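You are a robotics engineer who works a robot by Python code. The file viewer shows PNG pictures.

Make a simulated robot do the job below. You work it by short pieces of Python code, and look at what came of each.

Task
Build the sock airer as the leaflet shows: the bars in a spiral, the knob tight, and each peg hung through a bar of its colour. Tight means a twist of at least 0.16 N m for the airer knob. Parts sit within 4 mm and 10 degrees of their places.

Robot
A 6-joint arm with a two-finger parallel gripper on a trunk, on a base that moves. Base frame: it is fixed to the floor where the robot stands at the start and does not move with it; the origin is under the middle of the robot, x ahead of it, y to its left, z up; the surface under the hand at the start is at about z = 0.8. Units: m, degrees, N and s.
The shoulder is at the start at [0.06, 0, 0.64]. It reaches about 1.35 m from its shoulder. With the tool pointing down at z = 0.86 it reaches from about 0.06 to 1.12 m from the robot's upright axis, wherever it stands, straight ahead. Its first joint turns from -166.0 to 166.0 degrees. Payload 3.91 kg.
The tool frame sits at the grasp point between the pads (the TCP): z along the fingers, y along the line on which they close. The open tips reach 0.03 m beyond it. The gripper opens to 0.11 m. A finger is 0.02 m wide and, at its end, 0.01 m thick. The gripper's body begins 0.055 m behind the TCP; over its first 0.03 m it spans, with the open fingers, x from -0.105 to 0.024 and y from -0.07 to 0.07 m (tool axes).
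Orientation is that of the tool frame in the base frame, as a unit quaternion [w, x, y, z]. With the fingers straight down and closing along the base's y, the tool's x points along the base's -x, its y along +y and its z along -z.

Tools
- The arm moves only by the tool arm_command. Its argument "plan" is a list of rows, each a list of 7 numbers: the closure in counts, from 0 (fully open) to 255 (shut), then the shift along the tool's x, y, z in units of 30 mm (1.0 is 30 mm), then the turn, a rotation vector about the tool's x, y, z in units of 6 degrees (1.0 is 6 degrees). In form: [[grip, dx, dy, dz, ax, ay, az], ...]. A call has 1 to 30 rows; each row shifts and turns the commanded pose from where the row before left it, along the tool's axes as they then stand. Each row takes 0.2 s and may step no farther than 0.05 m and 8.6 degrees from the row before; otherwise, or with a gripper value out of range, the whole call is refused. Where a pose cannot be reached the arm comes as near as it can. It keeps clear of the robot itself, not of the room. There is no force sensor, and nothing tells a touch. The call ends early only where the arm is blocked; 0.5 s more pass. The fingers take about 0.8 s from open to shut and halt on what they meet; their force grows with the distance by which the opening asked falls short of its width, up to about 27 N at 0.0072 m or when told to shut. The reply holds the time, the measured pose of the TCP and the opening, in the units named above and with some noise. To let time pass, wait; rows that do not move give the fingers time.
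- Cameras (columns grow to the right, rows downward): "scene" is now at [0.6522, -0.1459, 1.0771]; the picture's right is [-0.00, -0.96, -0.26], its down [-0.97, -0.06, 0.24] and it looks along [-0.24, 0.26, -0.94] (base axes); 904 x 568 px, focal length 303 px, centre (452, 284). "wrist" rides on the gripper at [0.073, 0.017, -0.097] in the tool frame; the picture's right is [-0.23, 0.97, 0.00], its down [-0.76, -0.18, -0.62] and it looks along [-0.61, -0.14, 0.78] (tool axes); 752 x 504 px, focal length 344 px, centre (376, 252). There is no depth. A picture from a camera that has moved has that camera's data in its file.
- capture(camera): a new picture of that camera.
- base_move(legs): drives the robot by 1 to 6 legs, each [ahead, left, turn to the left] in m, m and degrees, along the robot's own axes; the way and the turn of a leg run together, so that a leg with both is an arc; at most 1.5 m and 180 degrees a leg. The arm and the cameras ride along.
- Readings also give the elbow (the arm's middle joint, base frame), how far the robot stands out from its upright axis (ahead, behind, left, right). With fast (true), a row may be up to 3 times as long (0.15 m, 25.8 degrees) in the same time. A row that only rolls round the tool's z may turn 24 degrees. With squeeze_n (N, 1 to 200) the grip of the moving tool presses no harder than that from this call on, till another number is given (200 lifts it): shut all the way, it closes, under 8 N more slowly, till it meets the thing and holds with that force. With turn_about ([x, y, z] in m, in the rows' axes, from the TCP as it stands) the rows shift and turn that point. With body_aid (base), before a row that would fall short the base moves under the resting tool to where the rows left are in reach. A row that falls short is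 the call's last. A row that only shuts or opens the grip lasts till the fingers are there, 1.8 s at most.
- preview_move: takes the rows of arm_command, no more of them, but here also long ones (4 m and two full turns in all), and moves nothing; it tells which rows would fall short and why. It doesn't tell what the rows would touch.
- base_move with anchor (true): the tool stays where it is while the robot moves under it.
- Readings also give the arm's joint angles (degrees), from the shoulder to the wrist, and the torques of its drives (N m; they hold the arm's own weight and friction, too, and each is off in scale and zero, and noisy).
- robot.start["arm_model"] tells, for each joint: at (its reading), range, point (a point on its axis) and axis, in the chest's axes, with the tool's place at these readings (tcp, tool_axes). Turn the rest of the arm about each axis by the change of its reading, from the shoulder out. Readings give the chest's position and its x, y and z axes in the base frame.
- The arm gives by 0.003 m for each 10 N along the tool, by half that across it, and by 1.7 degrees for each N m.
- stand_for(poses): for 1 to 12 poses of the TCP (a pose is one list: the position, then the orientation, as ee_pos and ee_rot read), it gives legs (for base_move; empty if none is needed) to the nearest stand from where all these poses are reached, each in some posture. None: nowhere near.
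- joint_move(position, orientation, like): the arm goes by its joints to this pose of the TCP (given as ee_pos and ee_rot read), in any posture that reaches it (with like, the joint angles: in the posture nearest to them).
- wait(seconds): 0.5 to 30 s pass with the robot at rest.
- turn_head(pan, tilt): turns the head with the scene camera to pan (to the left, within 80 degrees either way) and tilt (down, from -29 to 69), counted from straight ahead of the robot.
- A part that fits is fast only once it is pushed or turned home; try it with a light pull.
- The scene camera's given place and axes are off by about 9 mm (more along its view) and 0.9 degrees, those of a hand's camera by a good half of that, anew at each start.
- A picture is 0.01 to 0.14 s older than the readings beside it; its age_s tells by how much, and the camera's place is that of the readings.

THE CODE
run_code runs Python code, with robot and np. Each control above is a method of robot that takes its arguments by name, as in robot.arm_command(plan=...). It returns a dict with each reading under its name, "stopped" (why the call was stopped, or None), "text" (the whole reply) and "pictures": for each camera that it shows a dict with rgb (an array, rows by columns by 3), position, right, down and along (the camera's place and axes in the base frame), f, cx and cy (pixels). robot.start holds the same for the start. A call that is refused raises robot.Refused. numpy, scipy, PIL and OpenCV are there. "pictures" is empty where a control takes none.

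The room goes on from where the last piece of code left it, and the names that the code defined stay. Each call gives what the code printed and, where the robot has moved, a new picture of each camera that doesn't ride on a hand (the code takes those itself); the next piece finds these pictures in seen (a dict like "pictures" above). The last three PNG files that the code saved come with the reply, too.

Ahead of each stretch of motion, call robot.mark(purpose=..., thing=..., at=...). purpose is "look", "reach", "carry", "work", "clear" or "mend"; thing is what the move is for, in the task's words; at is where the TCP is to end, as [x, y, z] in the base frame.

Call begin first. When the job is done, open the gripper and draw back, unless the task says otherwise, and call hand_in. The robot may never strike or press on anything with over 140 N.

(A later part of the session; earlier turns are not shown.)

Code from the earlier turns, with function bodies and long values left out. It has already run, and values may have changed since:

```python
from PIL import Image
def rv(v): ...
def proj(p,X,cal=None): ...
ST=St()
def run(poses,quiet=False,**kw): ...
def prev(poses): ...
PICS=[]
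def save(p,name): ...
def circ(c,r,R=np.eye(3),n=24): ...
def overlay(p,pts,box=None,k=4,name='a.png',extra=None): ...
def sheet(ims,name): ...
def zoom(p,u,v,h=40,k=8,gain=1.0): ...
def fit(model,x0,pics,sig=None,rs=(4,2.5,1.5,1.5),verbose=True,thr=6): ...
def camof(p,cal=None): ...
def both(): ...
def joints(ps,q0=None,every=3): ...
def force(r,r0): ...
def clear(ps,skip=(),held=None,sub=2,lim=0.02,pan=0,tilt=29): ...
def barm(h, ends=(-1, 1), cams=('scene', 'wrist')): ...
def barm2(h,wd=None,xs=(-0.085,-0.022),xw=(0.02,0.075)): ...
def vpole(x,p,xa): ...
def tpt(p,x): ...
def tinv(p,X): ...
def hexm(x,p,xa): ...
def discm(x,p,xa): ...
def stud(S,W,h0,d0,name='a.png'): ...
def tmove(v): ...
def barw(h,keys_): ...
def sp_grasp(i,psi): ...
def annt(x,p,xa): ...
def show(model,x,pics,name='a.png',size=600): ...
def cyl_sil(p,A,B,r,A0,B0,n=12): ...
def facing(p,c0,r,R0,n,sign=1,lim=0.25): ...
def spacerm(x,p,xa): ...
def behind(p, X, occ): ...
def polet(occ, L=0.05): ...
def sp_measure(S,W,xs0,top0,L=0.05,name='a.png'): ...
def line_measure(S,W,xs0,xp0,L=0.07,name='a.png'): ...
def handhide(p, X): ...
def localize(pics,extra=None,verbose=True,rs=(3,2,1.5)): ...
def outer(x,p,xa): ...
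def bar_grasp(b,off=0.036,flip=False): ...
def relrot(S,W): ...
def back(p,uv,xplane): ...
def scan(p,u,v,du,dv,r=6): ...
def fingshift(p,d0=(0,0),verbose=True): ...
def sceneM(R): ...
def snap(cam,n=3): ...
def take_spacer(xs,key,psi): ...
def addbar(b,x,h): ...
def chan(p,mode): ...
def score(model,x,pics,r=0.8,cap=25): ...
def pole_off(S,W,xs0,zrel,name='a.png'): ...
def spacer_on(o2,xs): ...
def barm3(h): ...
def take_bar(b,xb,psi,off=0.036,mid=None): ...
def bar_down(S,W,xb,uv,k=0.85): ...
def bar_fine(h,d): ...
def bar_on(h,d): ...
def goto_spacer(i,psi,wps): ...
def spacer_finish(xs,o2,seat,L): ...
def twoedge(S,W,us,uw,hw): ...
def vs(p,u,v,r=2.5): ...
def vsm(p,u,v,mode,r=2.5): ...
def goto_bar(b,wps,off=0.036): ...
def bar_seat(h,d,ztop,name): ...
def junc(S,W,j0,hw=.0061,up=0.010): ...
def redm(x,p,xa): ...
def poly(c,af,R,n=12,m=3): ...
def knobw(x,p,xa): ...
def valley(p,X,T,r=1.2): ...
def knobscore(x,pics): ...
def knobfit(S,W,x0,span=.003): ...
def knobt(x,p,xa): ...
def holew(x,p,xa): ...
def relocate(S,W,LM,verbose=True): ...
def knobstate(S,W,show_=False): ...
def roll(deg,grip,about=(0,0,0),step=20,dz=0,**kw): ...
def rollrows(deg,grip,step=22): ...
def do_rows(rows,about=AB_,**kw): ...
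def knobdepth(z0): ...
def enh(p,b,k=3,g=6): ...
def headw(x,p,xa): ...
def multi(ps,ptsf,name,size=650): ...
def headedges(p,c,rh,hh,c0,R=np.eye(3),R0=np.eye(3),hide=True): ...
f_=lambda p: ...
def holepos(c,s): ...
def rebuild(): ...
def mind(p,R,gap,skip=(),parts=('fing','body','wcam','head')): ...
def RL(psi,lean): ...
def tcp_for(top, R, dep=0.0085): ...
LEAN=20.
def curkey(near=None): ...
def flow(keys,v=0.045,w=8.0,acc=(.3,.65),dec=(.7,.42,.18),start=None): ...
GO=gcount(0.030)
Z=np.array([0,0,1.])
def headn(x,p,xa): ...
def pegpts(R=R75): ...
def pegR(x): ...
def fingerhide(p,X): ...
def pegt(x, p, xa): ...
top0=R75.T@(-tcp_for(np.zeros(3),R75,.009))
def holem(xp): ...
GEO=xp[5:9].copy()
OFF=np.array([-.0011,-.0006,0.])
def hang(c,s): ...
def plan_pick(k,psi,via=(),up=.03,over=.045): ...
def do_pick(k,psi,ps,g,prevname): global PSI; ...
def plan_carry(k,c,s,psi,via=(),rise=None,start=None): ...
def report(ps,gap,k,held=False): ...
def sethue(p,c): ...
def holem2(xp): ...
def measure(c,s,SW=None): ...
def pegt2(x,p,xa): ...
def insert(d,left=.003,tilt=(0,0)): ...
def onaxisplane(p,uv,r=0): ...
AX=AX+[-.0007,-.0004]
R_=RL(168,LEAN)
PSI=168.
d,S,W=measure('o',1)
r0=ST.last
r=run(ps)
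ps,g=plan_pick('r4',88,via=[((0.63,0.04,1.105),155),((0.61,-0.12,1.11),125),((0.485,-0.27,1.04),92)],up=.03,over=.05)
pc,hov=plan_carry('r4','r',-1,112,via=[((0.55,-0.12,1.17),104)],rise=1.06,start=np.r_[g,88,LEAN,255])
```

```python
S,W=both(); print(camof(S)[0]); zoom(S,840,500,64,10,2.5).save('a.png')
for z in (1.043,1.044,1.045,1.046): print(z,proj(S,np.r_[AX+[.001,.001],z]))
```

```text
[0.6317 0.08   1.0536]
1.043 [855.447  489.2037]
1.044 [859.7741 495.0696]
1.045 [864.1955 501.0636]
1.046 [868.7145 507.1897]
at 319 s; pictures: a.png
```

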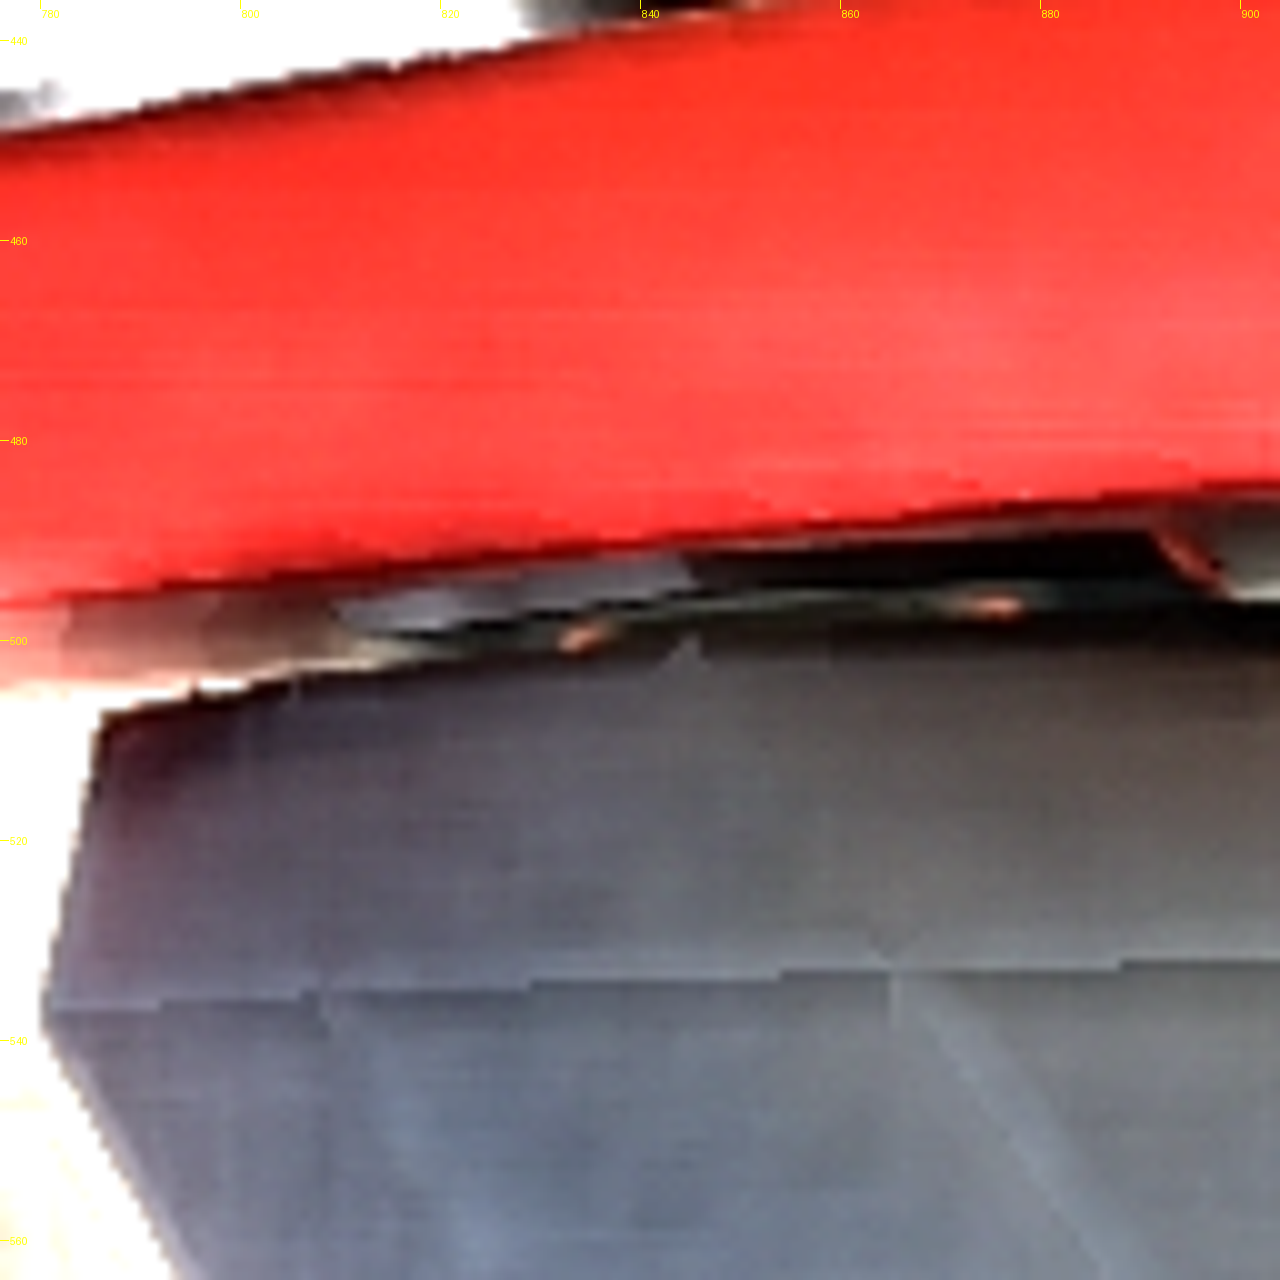

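```python
do_pick('r4',88,ps,g,'orange')
Sp,Wp=both(); prev(pc)
robot.mark(purpose='carry',thing='red peg',at=(hov-.053*Z).round(4).tolist()); r=run(pc); PSI=112.
print('out of reach' in r['text'])
d,S,W=measure('r',-1)
```

```text
t 324.2 pos [ 0.4747 -0.2823  0.8774] err mm [ 1.3  0.7 -1.8] err deg [-0.14 -0.34  0.21] gap 0.0153 stop None
   q [40.7, -3.1, 0.0, 115.1, 15.7, 80.8, 46.8] tau [-0.29, -10.58, -0.59, -13.54, 0.39, 0.27, 0.29]
every row is in reach
t 328.1 pos [ 0.5825 -0.0366  1.1279] err mm [-1.1  0.7 -2.4] err deg [-0.22 -0.13  0.1 ] gap 0.0153 stop None
   q [10.4, -3.4, 0.0, 88.9, 17.2, 104.4, 60.5] tau [-1.22, -11.52, 0.91, -12.53, 0.45, 0.05, 0.14]
False
  x [0.00179, 0.00016, 0.02105, 0.93742, 0.70439] 
  sd [7e-05, 0.0001, 5e-05, 0.18318, 0.15684] 
  n,mad [(43, 0.27), (18, 0.18)]
  x [0.57763, -0.02918, 1.04327, 0.00599] 
  sd [6e-05, 8e-05, 0.00015, 3e-05] 
  n,mad [(29, 0.13), (10, 0.26)]
hole-model mm [-1.3 -1.  -0. ] d mm [-0.75 -0.87 -9.6 ] axis deg [ 1.  -0.1]
at 328 s; pictures: scene, a.png, w.png
```

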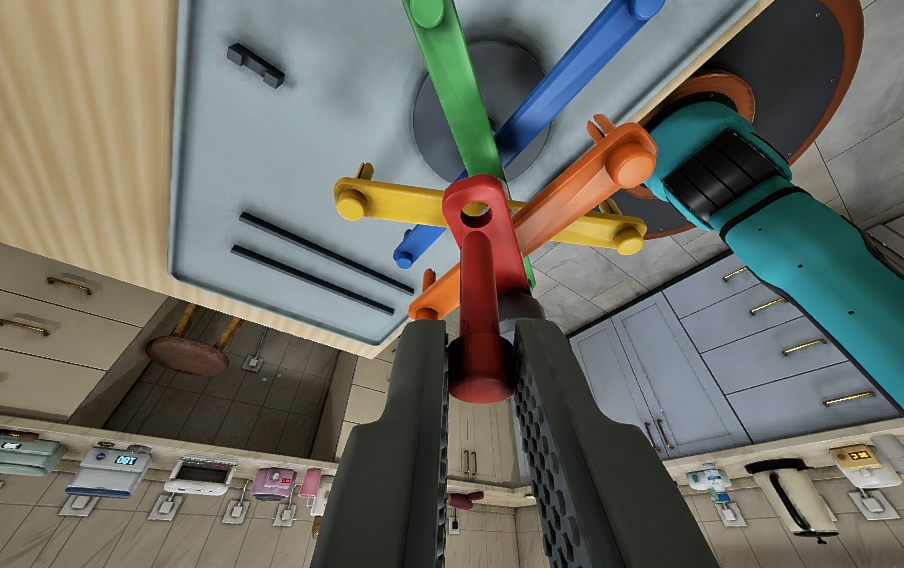

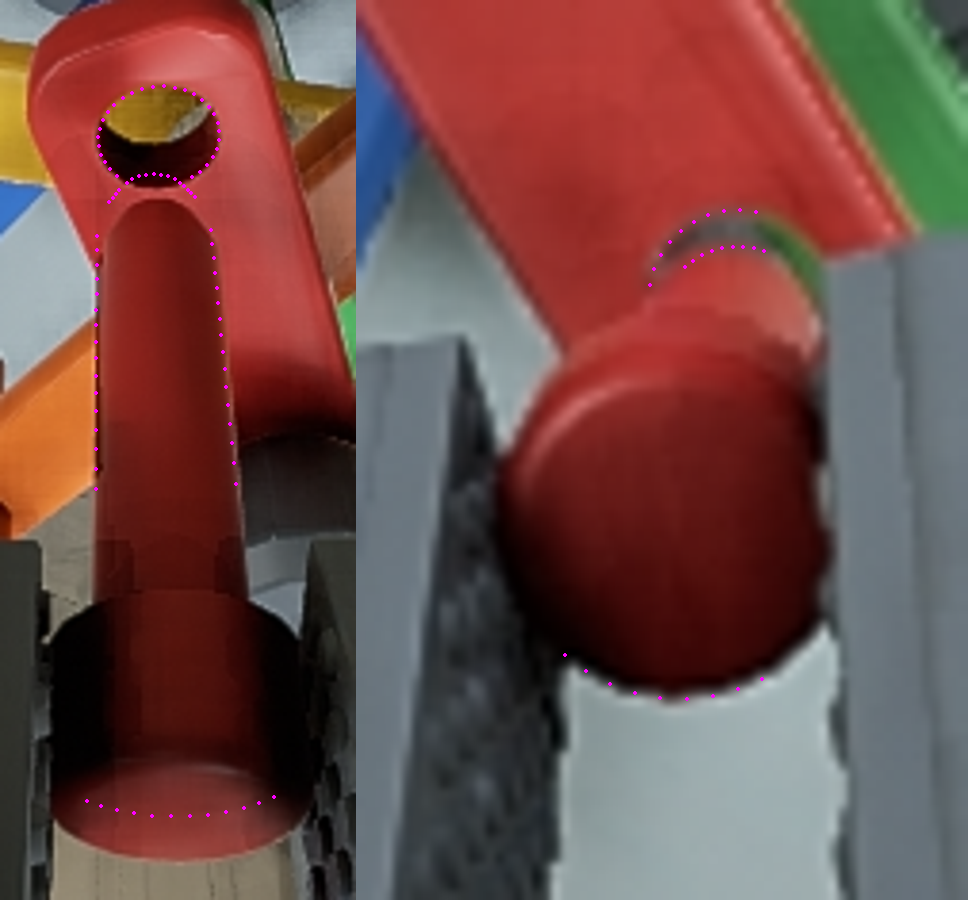

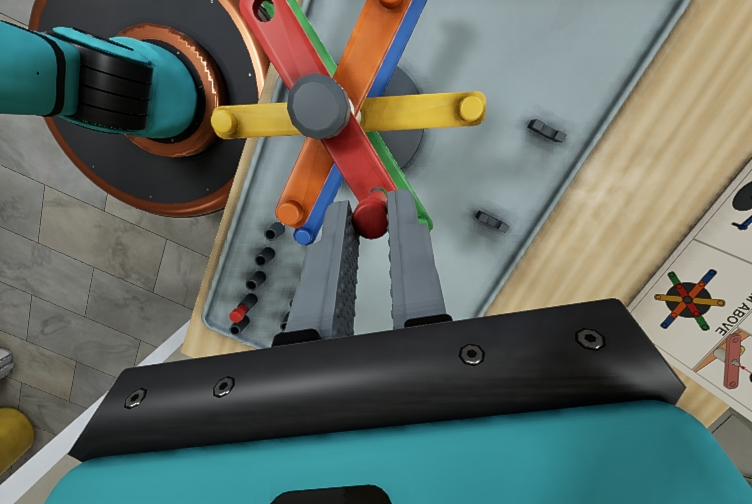

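```python
top00=top0.copy(); top0=top00+pegR(np.zeros(5))[:,2]*.0027
d,S,W=measure('r',-1,(S,W)); top0=top00
```

```text
x [0.00363, 0.00059, 0.01855, 1.73682, 0.22362] 
  sd [6e-05, 0.00011, 4e-05, 0.14705, 0.08348] 
  n,mad [(50, 0.23), (18, 0.08)]
  x [0.57763, -0.02918, 1.04328, 0.00599] 
  sd [5e-05, 8e-05, 0.00013, 3e-05] 
  n,mad [(36, 0.1), (9, 0.22)]
hole-model mm [-1.3 -1.  -0. ] d mm [ -0.25  -1.13 -12.57] axis deg [1.6 0.7]
at 328 s; pictures: a.png, w.png
```

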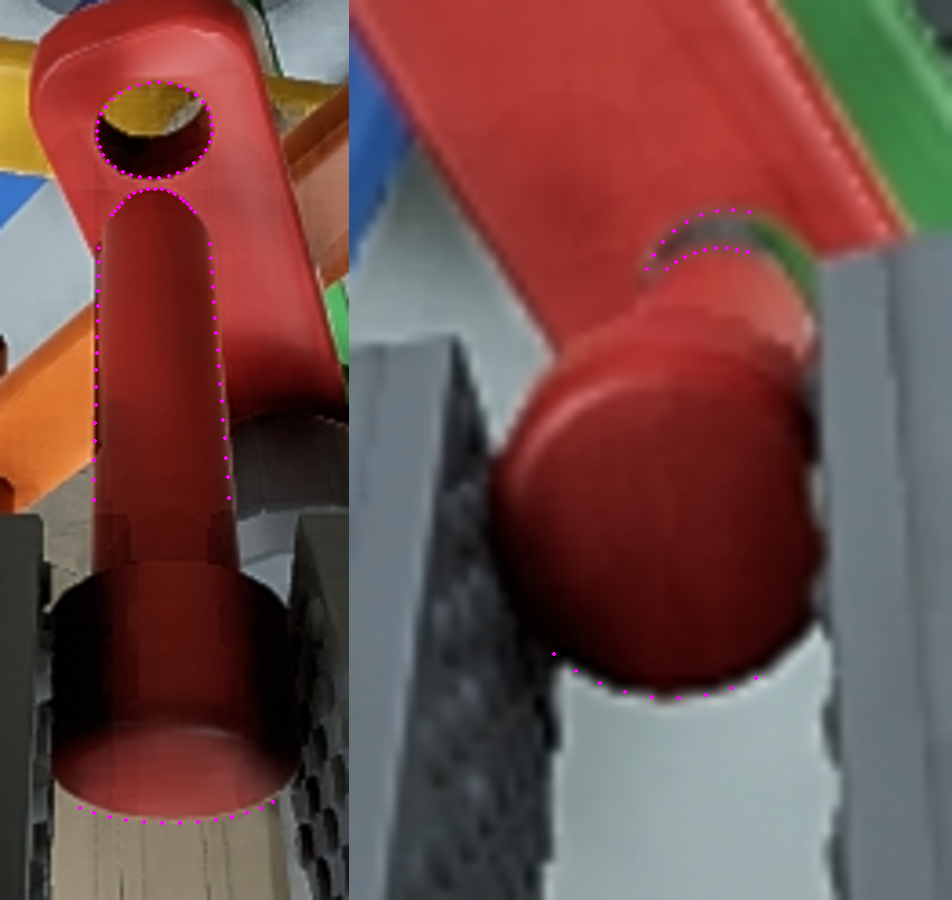

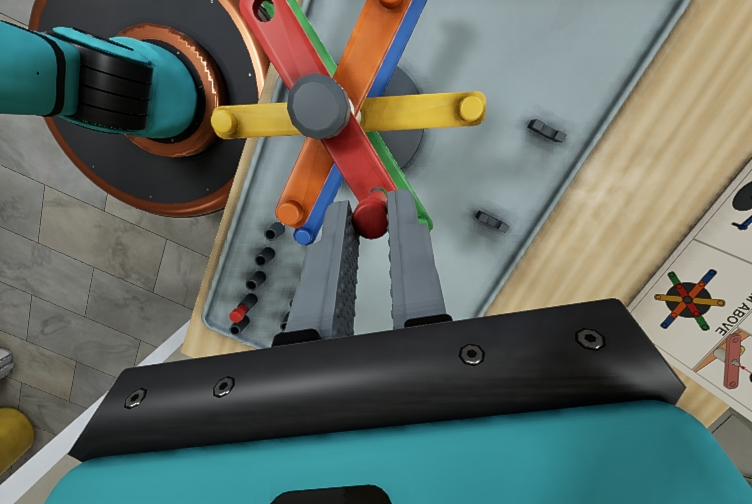

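```python
ps=insert(d,.0058,(1.2,.5)); clear(ps,lim=.025); r0=ST.last; r=run(ps); force(r,r0); hang('r',-1)
OFF=np.array([0.,.0006,-.0018])
ps,g=plan_pick('r4n',175,via=[((0.54,-0.14,1.115),128),((0.43,-0.25,1.04),165)],up=.03,over=.05); report(ps,.03,'r4n')
pc,hov=plan_carry('r4n','r',1,292,via=[((0.40,-0.12,1.13),225),((0.44,0.05,1.165),280)],rise=1.04,start=np.r_[g,175,LEAN,255]); report(pc,.016,'r4n',True); joints(ps+pc); prev(ps)
print(mind(hov-.054*Z,RL(292,LEAN),.03,skip=('barr',)))
```

```text
clear 7 rows {('fing', 'barr'): (0.0048, 6)}
t 329.8 pos [ 0.5831 -0.0382  1.0794] err mm [ 0.3  0.4 -0.3] err deg [-0.22 -0.13  0.1 ] gap 0.0153 stop None
   q [10.6, -3.8, 0.0, 94.6, 16.8, 99.5, 58.7] tau [-0.09, -10.62, 0.05, -14.08, 0.35, -0.15, 0.2]
   push N [ 1.7 -1.7  1.9] dtau [ 1.13  0.9  -1.55 -0.1  -0.2   0.06]
clear 16 rows {('fing', 'barr'): (0.01, 0), ('fing', 'Hr-1'): (0.0065, 0), ('fing', 'Sg3'): (0.0135, 15), ('fing', 'Sy5'): (0.0155, 15)}
min [ 11.  -8.   0.  90.  -9.  86. -25.] max [ 32.  -3.   0. 118.  17. 110.  59.] end [ 32.  -6.   0. 118.  -9.  86. -25.] maxstep [ 3.  1.  0.  4.  4.  5. 11.]
0 (0.58 -0.04 1.089) body-Hr-1 87 f8 | 1 (0.58 -0.04 1.112) body-Hr-1 109 f27 | 2 (0.57 -0.07 1.119) body-Hr-1 124 f39 | 3 (0.55 -0.11 1.116) body-Hr-1 127 f56 | 4 (0.53 -0.14 1.107) body-Hr-1 128 f77 | 5 (0.51 -0.17 1.094) body-Hr-1 134 f85 | 6 (0.49 -0.19 1.079) body-Ho-1 141 f104 | 7 (0.46 -0.22 1.062) body-Ho-1 141 f128 | 8 (0.44 -0.24 1.041) body-Ho-1 144 f143 | 9 (0.43 -0.25 1.010) body-baro 145 f140 | 10 (0.42 -0.26 0.972) head-Hb-1 119 f102 | 11 (0.42 -0.26 0.934) head-barb 98 f64 | 12 (0.42 -0.26 0.909) head-Sb2 76 f39 | 13 (0.42 -0.26 0.893) head-Sb2 62 f24 | 14 (0.42 -0.26 0.885) head-Sb2 54 f16 | 15 (0.42 -0.26 0.881) head-Sb2 51 f13 | 16 (0.42 -0.26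 0.881) head-Sb2 51 f13 | 
clear 22 rows {('held', 'barr'): (0.0151, 21)}
0 (0.42 -0.26 0.891) head-Sb2 59 f25 h24 | 1 (0.42 -0.26 0.914) head-Sb2 81 f46 h24 | 2 (0.42 -0.26 0.952) head-barb 106 f83 h48 | 3 (0.42 -0.26 0.991) head-Hb-1 128 f122 h83 | 4 (0.42 -0.25 1.028) head-baro 127 f158 h118 | 5 (0.42 -0.23 1.055) head-Ho-1 106 f159 h144 | 6 (0.41 -0.20 1.074) head-Ho-1 90 f152 h153 | 7 (0.41 -0.18 1.089) head-Ho-1 87 f148 h152 | 8 (0.41 -0.16 1.101) head-knob 93 f145 h140 | 9 (0.41 -0.14 1.113) head-knob 94 f141 h128 | 10 (0.41 -0.12 1.123) head-knob 93 f133 h119 | 11 (0.41 -0.09 1.131) head-knob 86 f125 h111 | 12 (0.41 -0.07 1.139) head-knob 79 f120 h107 | 13 (0.42 -0.05 1.145) head-knob 83 f117 h100 | 14 (0.42 -0.02 1.150) head-knob 94 f104 h96 | 15 (0.43 -0.00 1.154) head-knob 113 f94 h89 | 16 (0.44 0.02 1.159) head-barr 125 f88 h72 | 17 (0.45 0.04 1.162) head-barr 140 f86 h57 | 18 (0.47 0.06 1.163) head-barr 149 f79 h46 | 19 (0.49 0.06 1.150) head-barr 139 f64 h33 | 20 (0.50 0.07 1.137) head-barr 129 f52 h20 | 21 (0.50 0.07 1.132) head-barr 125 f47 h15 | 
min [-18. -19.   0.  90. -20.  86. -96.] max [ 32.  -3.   0. 118.  17. 110.  59.] end [-18. -15.   0.  99. -20.  94. -96.] maxstep [ 4.  2.  0.  4.  4.  5. 11.]
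every row is in reach
(np.float64(0.028014543061678873), 'fing', 'knob')
at 330 s; pictures: scene
```

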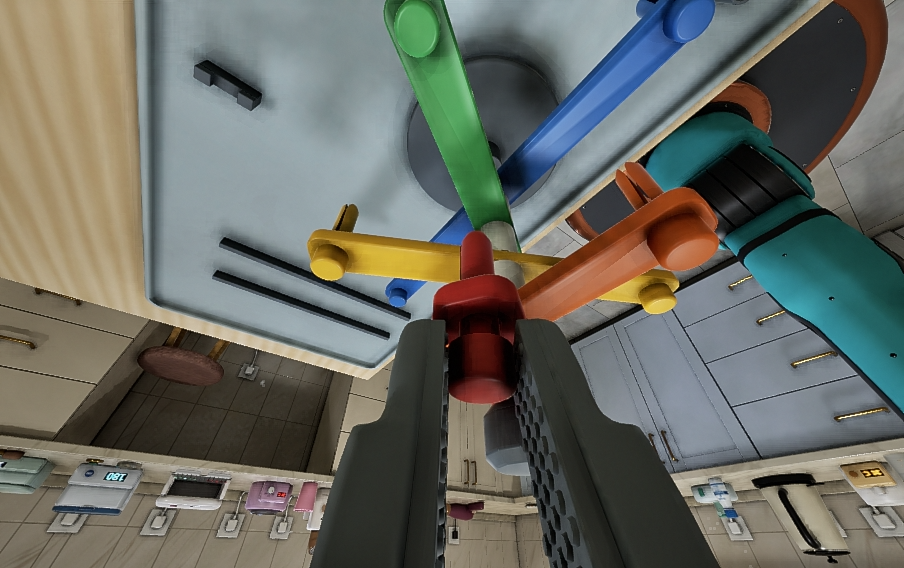

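```python
do_pick('r4n',175,ps,g,'red')
Sp,Wp=both(); prev(pc)
robot.mark(purpose='carry',thing='red peg',at=(hov-.053*Z).round(4).tolist()); r=run(pc); PSI=292.
print('out of reach' in r['text'])
d,S,W=measure('r',1)
```

```text
t 334.7 pos [ 0.4216 -0.2578  0.8776] err mm [ 0.7 -0.3 -3.4] err deg [-0.09 -0.05 -0.11] gap 0.0155 stop None
   q [31.5, -6.6, 0.0, 118.5, -8.7, 85.9, -24.4] tau [-1.07, -8.19, -0.62, -12.31, -0.25, 0.23, 0.12]
every row is in reach
t 339.5 pos [0.4959 0.0676 1.1295] err mm [-0.1  1.6 -2.1] err deg [-0.18 -0.3  -0.02] gap 0.0155 stop None
   q [-18.1, -15.4, 0.0, 99.8, -20.3, 93.5, -95.4] tau [0.44, -3.23, 0.19, -13.44, -0.37, -0.26, 0.24]
False
  x [0.00465, 0.00052, 0.02011, -0.05019, 0.05635] 
  sd [7e-05, 0.0001, 6e-05, 0.15354, 0.12215] 
  n,mad [(45, 0.37), (17, 0.19)]
  x [0.50125, 0.05745, 1.04806, 0.00598] 
  sd [5e-05, 6e-05, 0.00013, 3e-05] 
  n,mad [(28, 0.14), (12, 0.06)]
hole-model mm [1.4 0.5 4.8] d mm [ 1.26  0.78 -8.35] axis deg [-0.3  0.3]
at 340 s; pictures: scene, a.png, w.png
```

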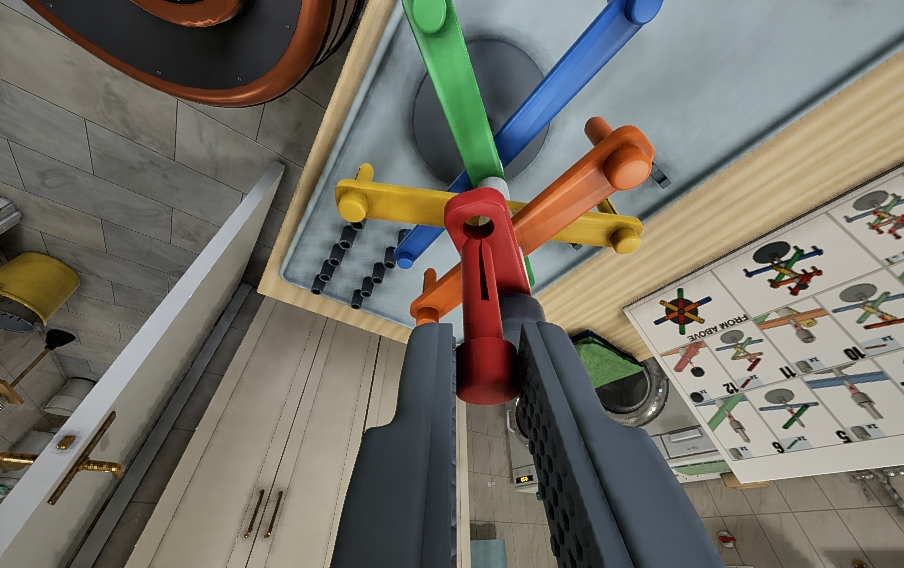

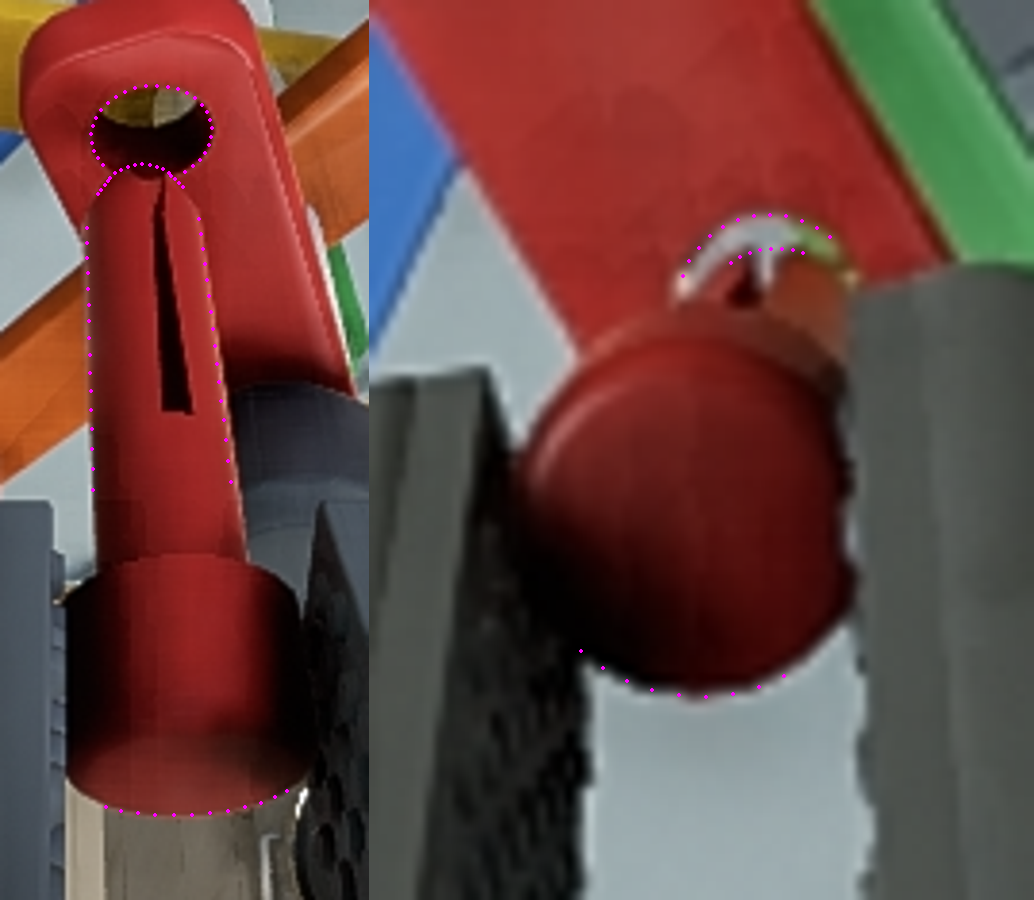

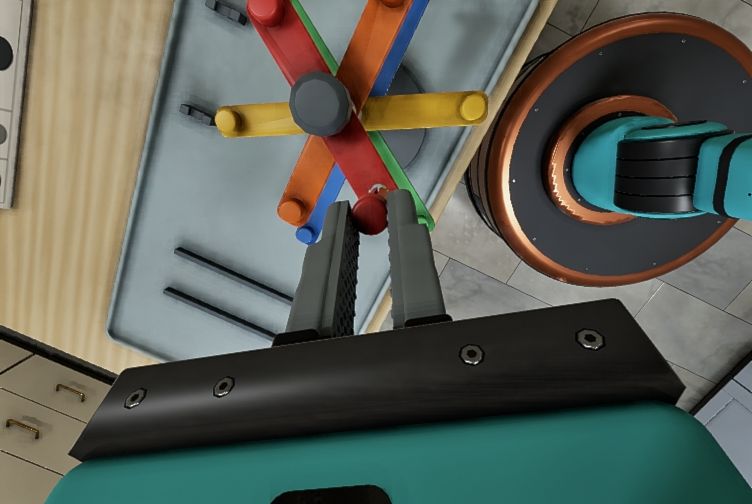

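```python
ps=insert(d,.0035,(-.2,.2)); clear(ps,lim=.025); r0=ST.last; r=run(ps); force(r,r0); hang('r',1)
S,W=both(); zoom(S,485,330,110,4,1.6).save('a.png')
```

```text
clear 7 rows {('fing', 'barr'): (0.008, 6)}
t 341.4 pos [0.4982 0.0677 1.0818] err mm [ 0.8  1.  -1.1] err deg [-0.01 -0.28 -0.11] gap 0.0155 stop None
   q [-18.1, -15.9, 0.0, 105.3, -20.2, 88.9, -93.7] tau [-0.24, -2.28, -0.09, -13.95, -0.52, -0.23, 0.03]
   push N [0.4 0.  0.4] dtau [-0.68  0.95 -0.51 -0.15  0.03 -0.21]
at 341 s; pictures: scene, a.png
```

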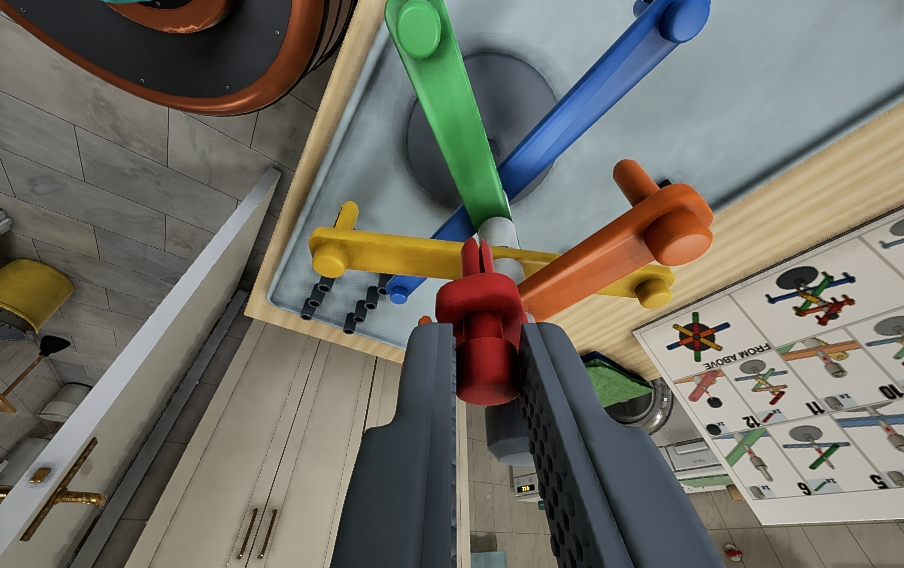

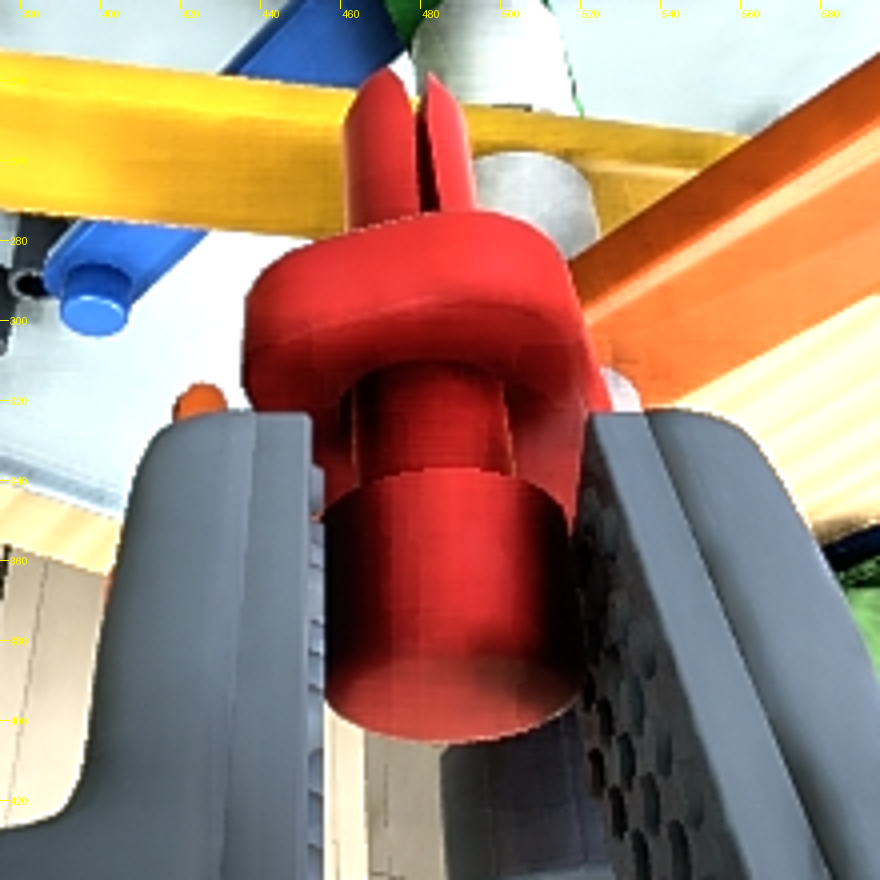

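```python
end=np.array([0.465,0.15,1.15])
g0=ST.g; ST.g=GO
ps=flow([(ST.p+.02*Z,PSI,LEAN,GO),(ST.p+.045*Z,PSI,LEAN,GO),(end,PSI,LEAN,0)],v=.035,acc=(.3,.65),dec=(.6,.3))
clear(ps,lim=.03); joints(ps); ST.g=g0
robot.mark(purpose='clear',thing='red peg',at=end.tolist())
r=run([(ST.p.copy(),ST.R.copy(),GO)]+ps)
S,W=both(); save(W,'w.png'); uv=proj(S,np.r_[AX,.97]); zoom(S,uv[0],uv[1],170,4,1.2).save('a.png'); uv=proj(W,np.r_[AX,1.0]); zoom(W,uv[0],uv[1],170,4,1.1).save('b.png')
```

```text
clear 6 rows {('fing', 'barr'): (0.0131, 0), ('fing', 'knob'): (0.0281, 0), ('fing', 'Hr1'): (0.0065, 0)}
min [-29. -16.   0.  97. -20.  89. -95.] max [-18. -14.   0. 105. -20. 100. -86.] end [-29. -14.   0.  97. -20. 100. -86.] maxstep [4. 0. 0. 3. 0. 3. 4.]
t 343.6 pos [0.4641 0.152  1.1465] err mm [-0.9  2.  -3.5] err deg [-0.26 -0.41 -0.07] gap 0.1095 stop None
   q [-30.1, -14.5, 0.0, 97.1, -20.5, 99.4, -84.8] tau [-1.2, -2.69, 0.35, -13.24, -0.46, 0.03, 0.24]
at 344 s; pictures: scene, w.png, a.png, b.png
```

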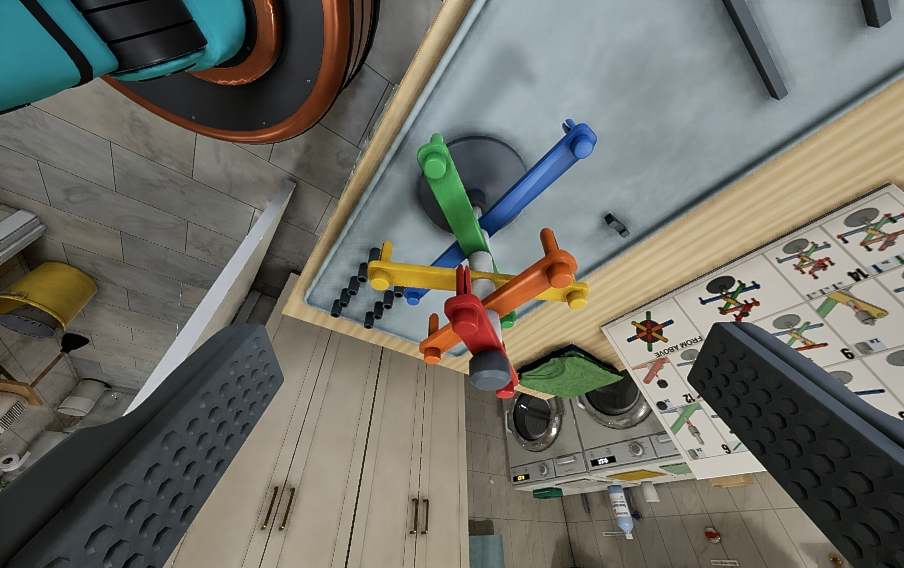

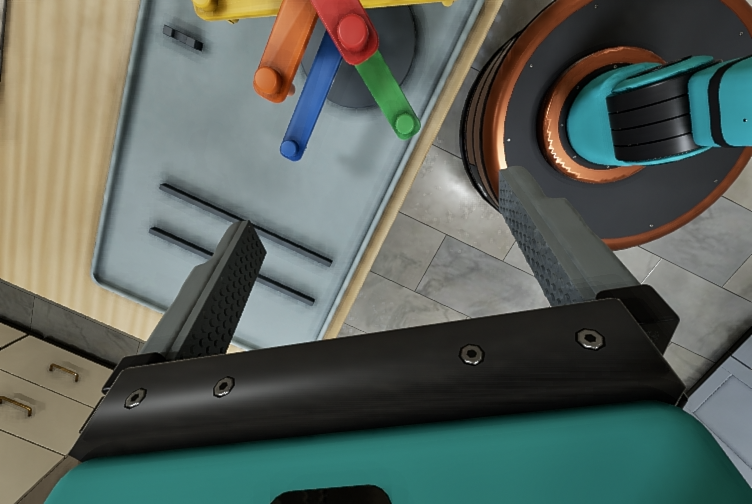

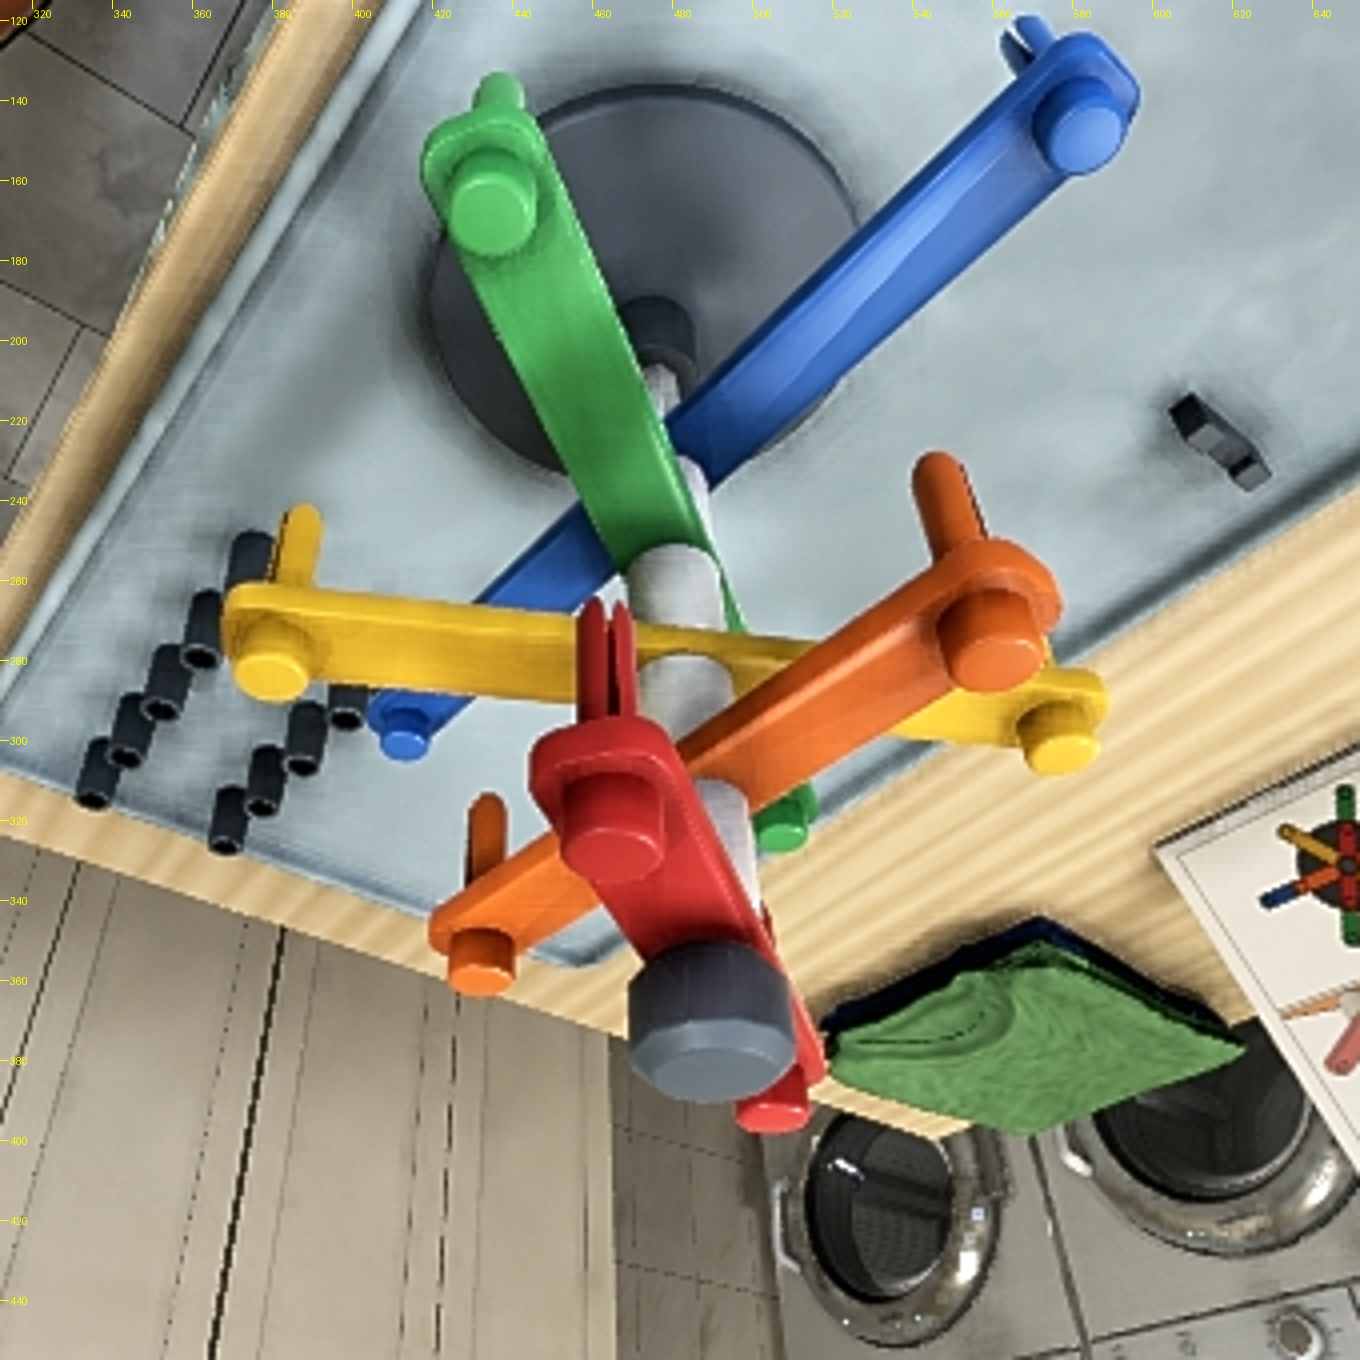

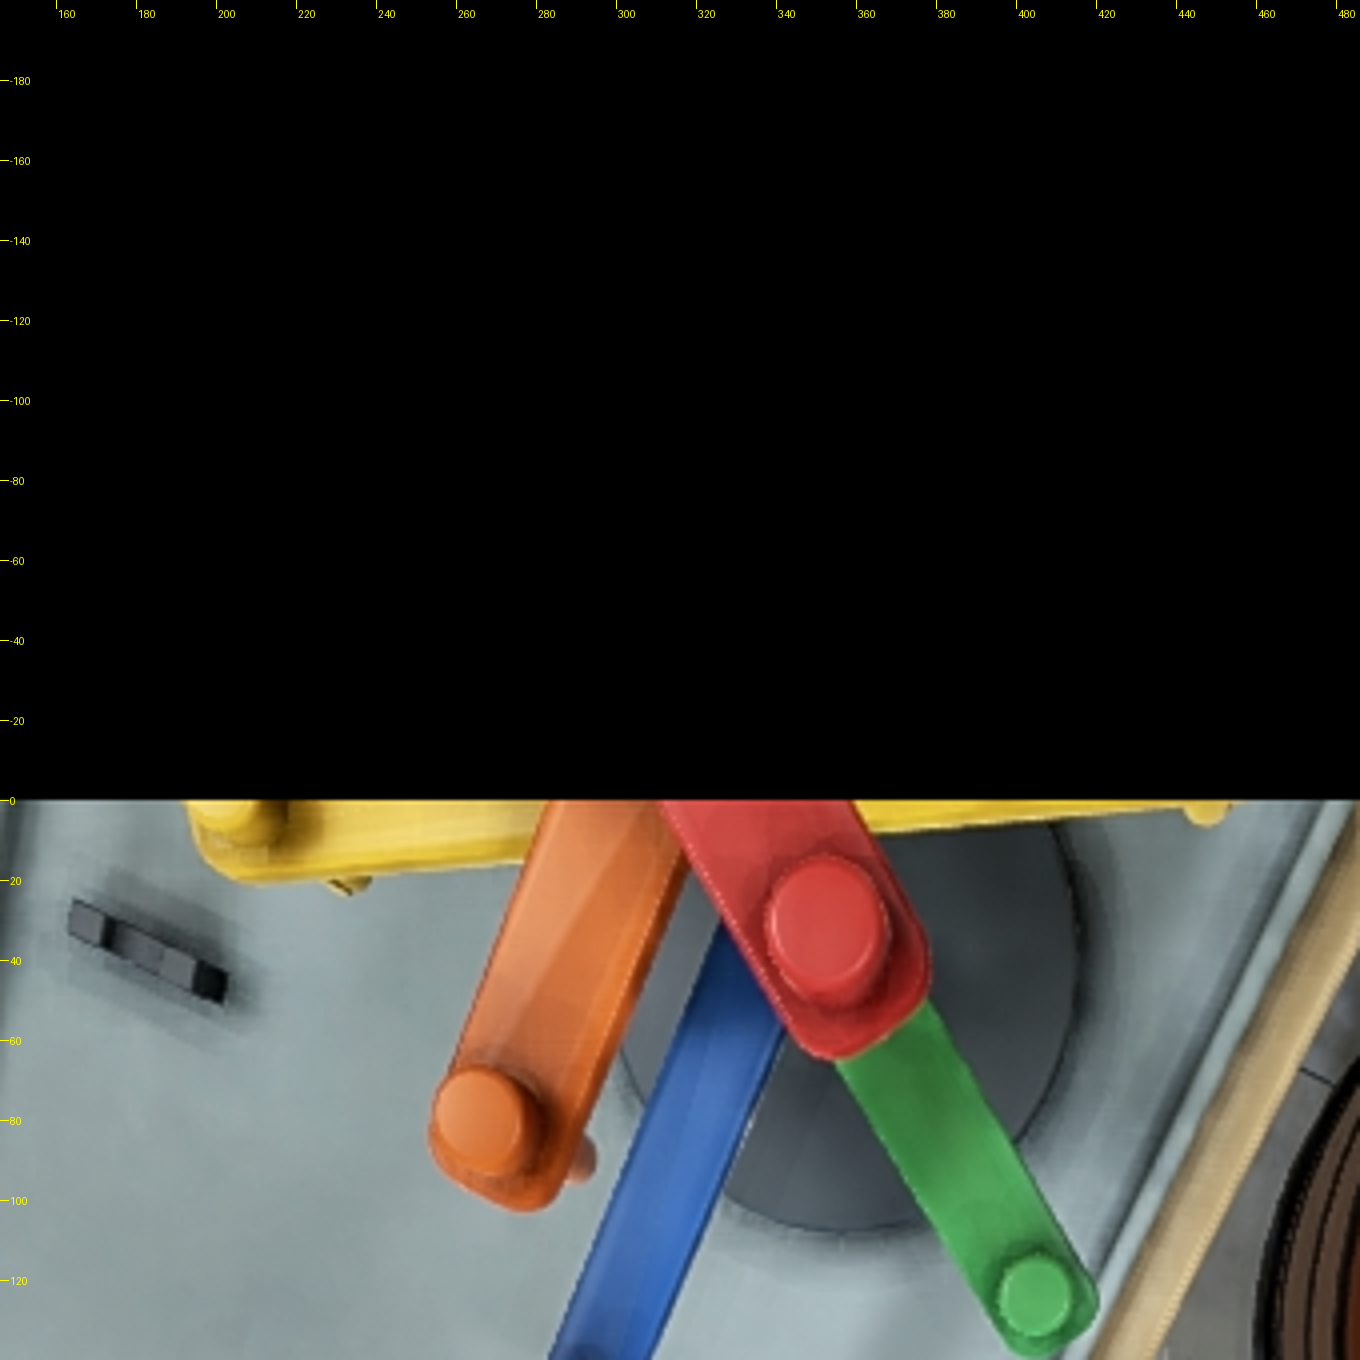

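```python
sh=np.array([.0005,.0008,0])
pts=[]
for c in 'bgyor':
    for s in (1,-1):
        h=holepos(c,s)+sh; pts+=[circ(h+.012*Z,.008,n=20)[0],circ(h-.0438*Z,.0035,n=8)[0]]
overlay(S,pts,box=(350,105,620,410),k=4.5,name='a.png')
# red and orange head heights from both cameras
for c in 'rog b'.replace(' ',''):
    h=holepos(c,1)+sh+.012*Z
    m=lambda x,p,xa:[(*[a[facing(p,xa,.008,np.eye(3),32,-1,-.1)] for a in circ(x[:3],.0079,n=32)],0,'mean')]
    x=fit(m,h,[S,W],sig=[.003]*3,rs=(3,2,1.5),thr=2,verbose=False); print(c,((x-h)*1000).round(1))
# knob facets: rectify the top-down wrist views onto the plane of the knob's top
import cv2
def topview(p,z=1.0655,hs=.03,n=500):
    u=np.linspace(-hs,hs,n); X,Y=np.meshgrid(u,u); G=np.stack([AX[0]+X,AX[1]-Y,X*0+z],-1); uv=proj(p,G).astype(np.float32)
    return Image.fromarray(np.clip(cv2.remap(p['rgb'],uv[...,0]-.5,uv[...,1]-.5,cv2.INTER_CUBIC)*1.6,0,255).astype(np.uint8))
ws=[p for p in PICS[183:] if p['cam']=='wrist' and 60<proj(p,np.r_[AX,1.065])[1]<260 and 40<proj(p,np.r_[AX,1.065])[0]<700]
print([(p['id'],p['ee'].round(2).tolist()) for p in ws])
sheet([topview(ws[0]),topview(ws[len(ws)//2]),topview(ws[-1])],'b.png')
```

```text
r [-0.2  0.7 -1.5]
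o [-0.9 -0.4 -1.6]
g [ 0.1 -0.3 -0.7]
b [-1.1  0.6  3.3]
[(184, [0.54, 0.02, 1.08]), (220, [0.54, -0.06, 1.17]), (222, [0.57, 0.09, 1.09]), (228, [0.58, -0.04, 1.13]), (232, [0.5, 0.07, 1.13]), (234, [0.5, 0.07, 1.08])]
at 344 s; pictures: a.png, b.png
```

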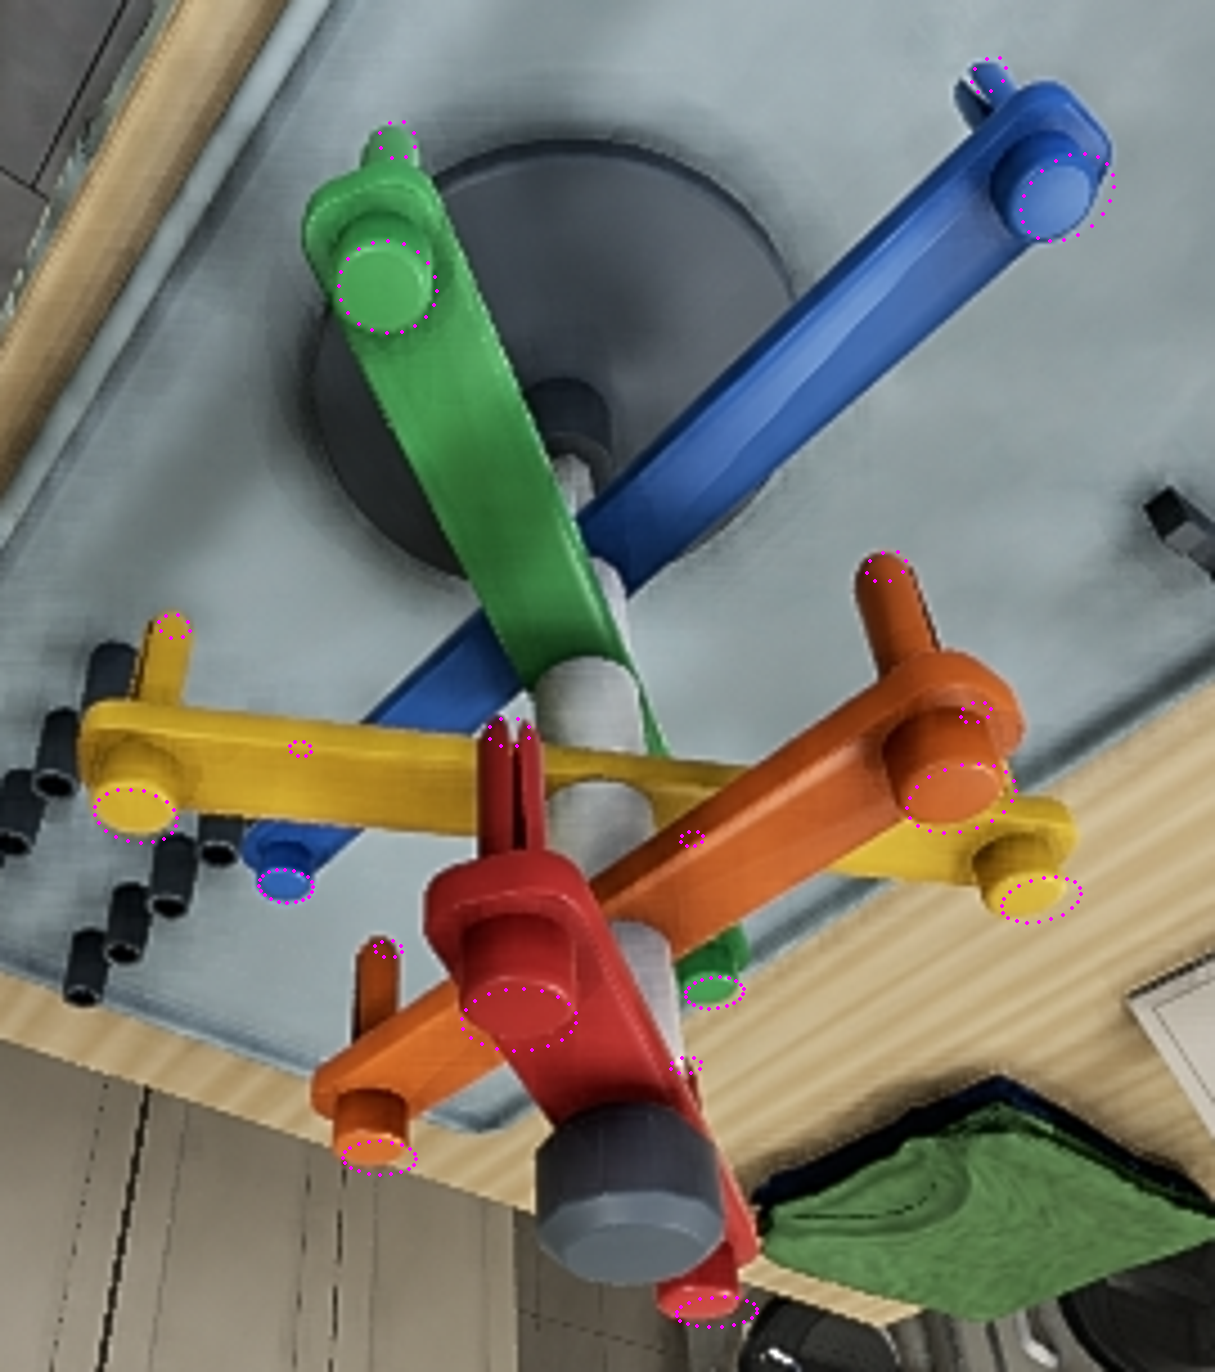

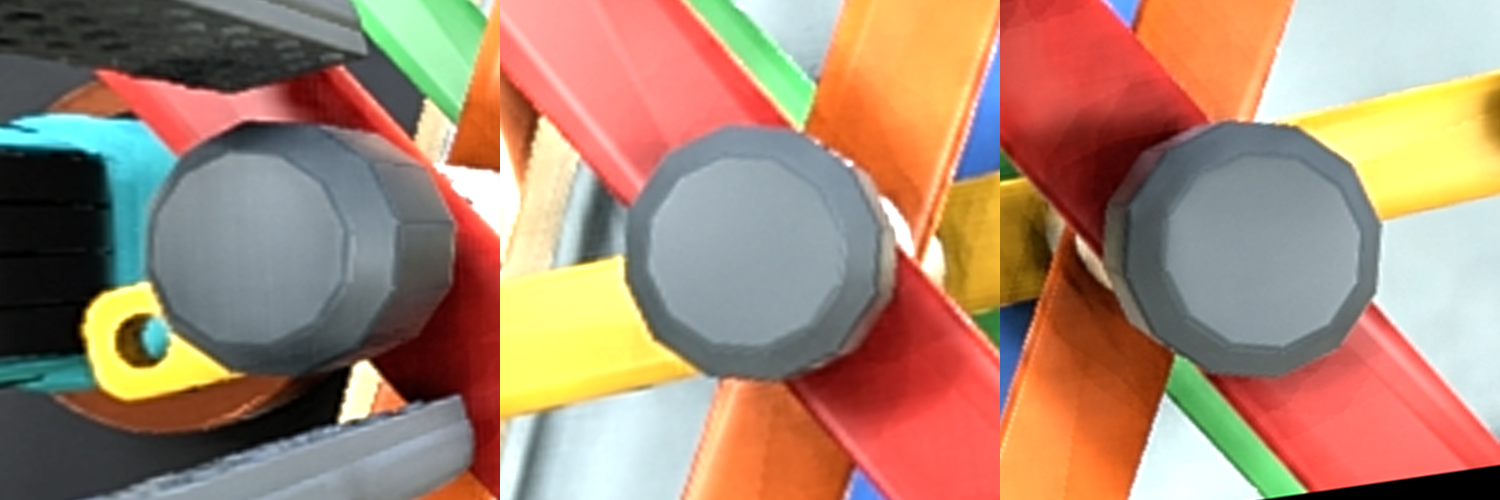

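Request:
hand_in()

```text
Handed in.
```

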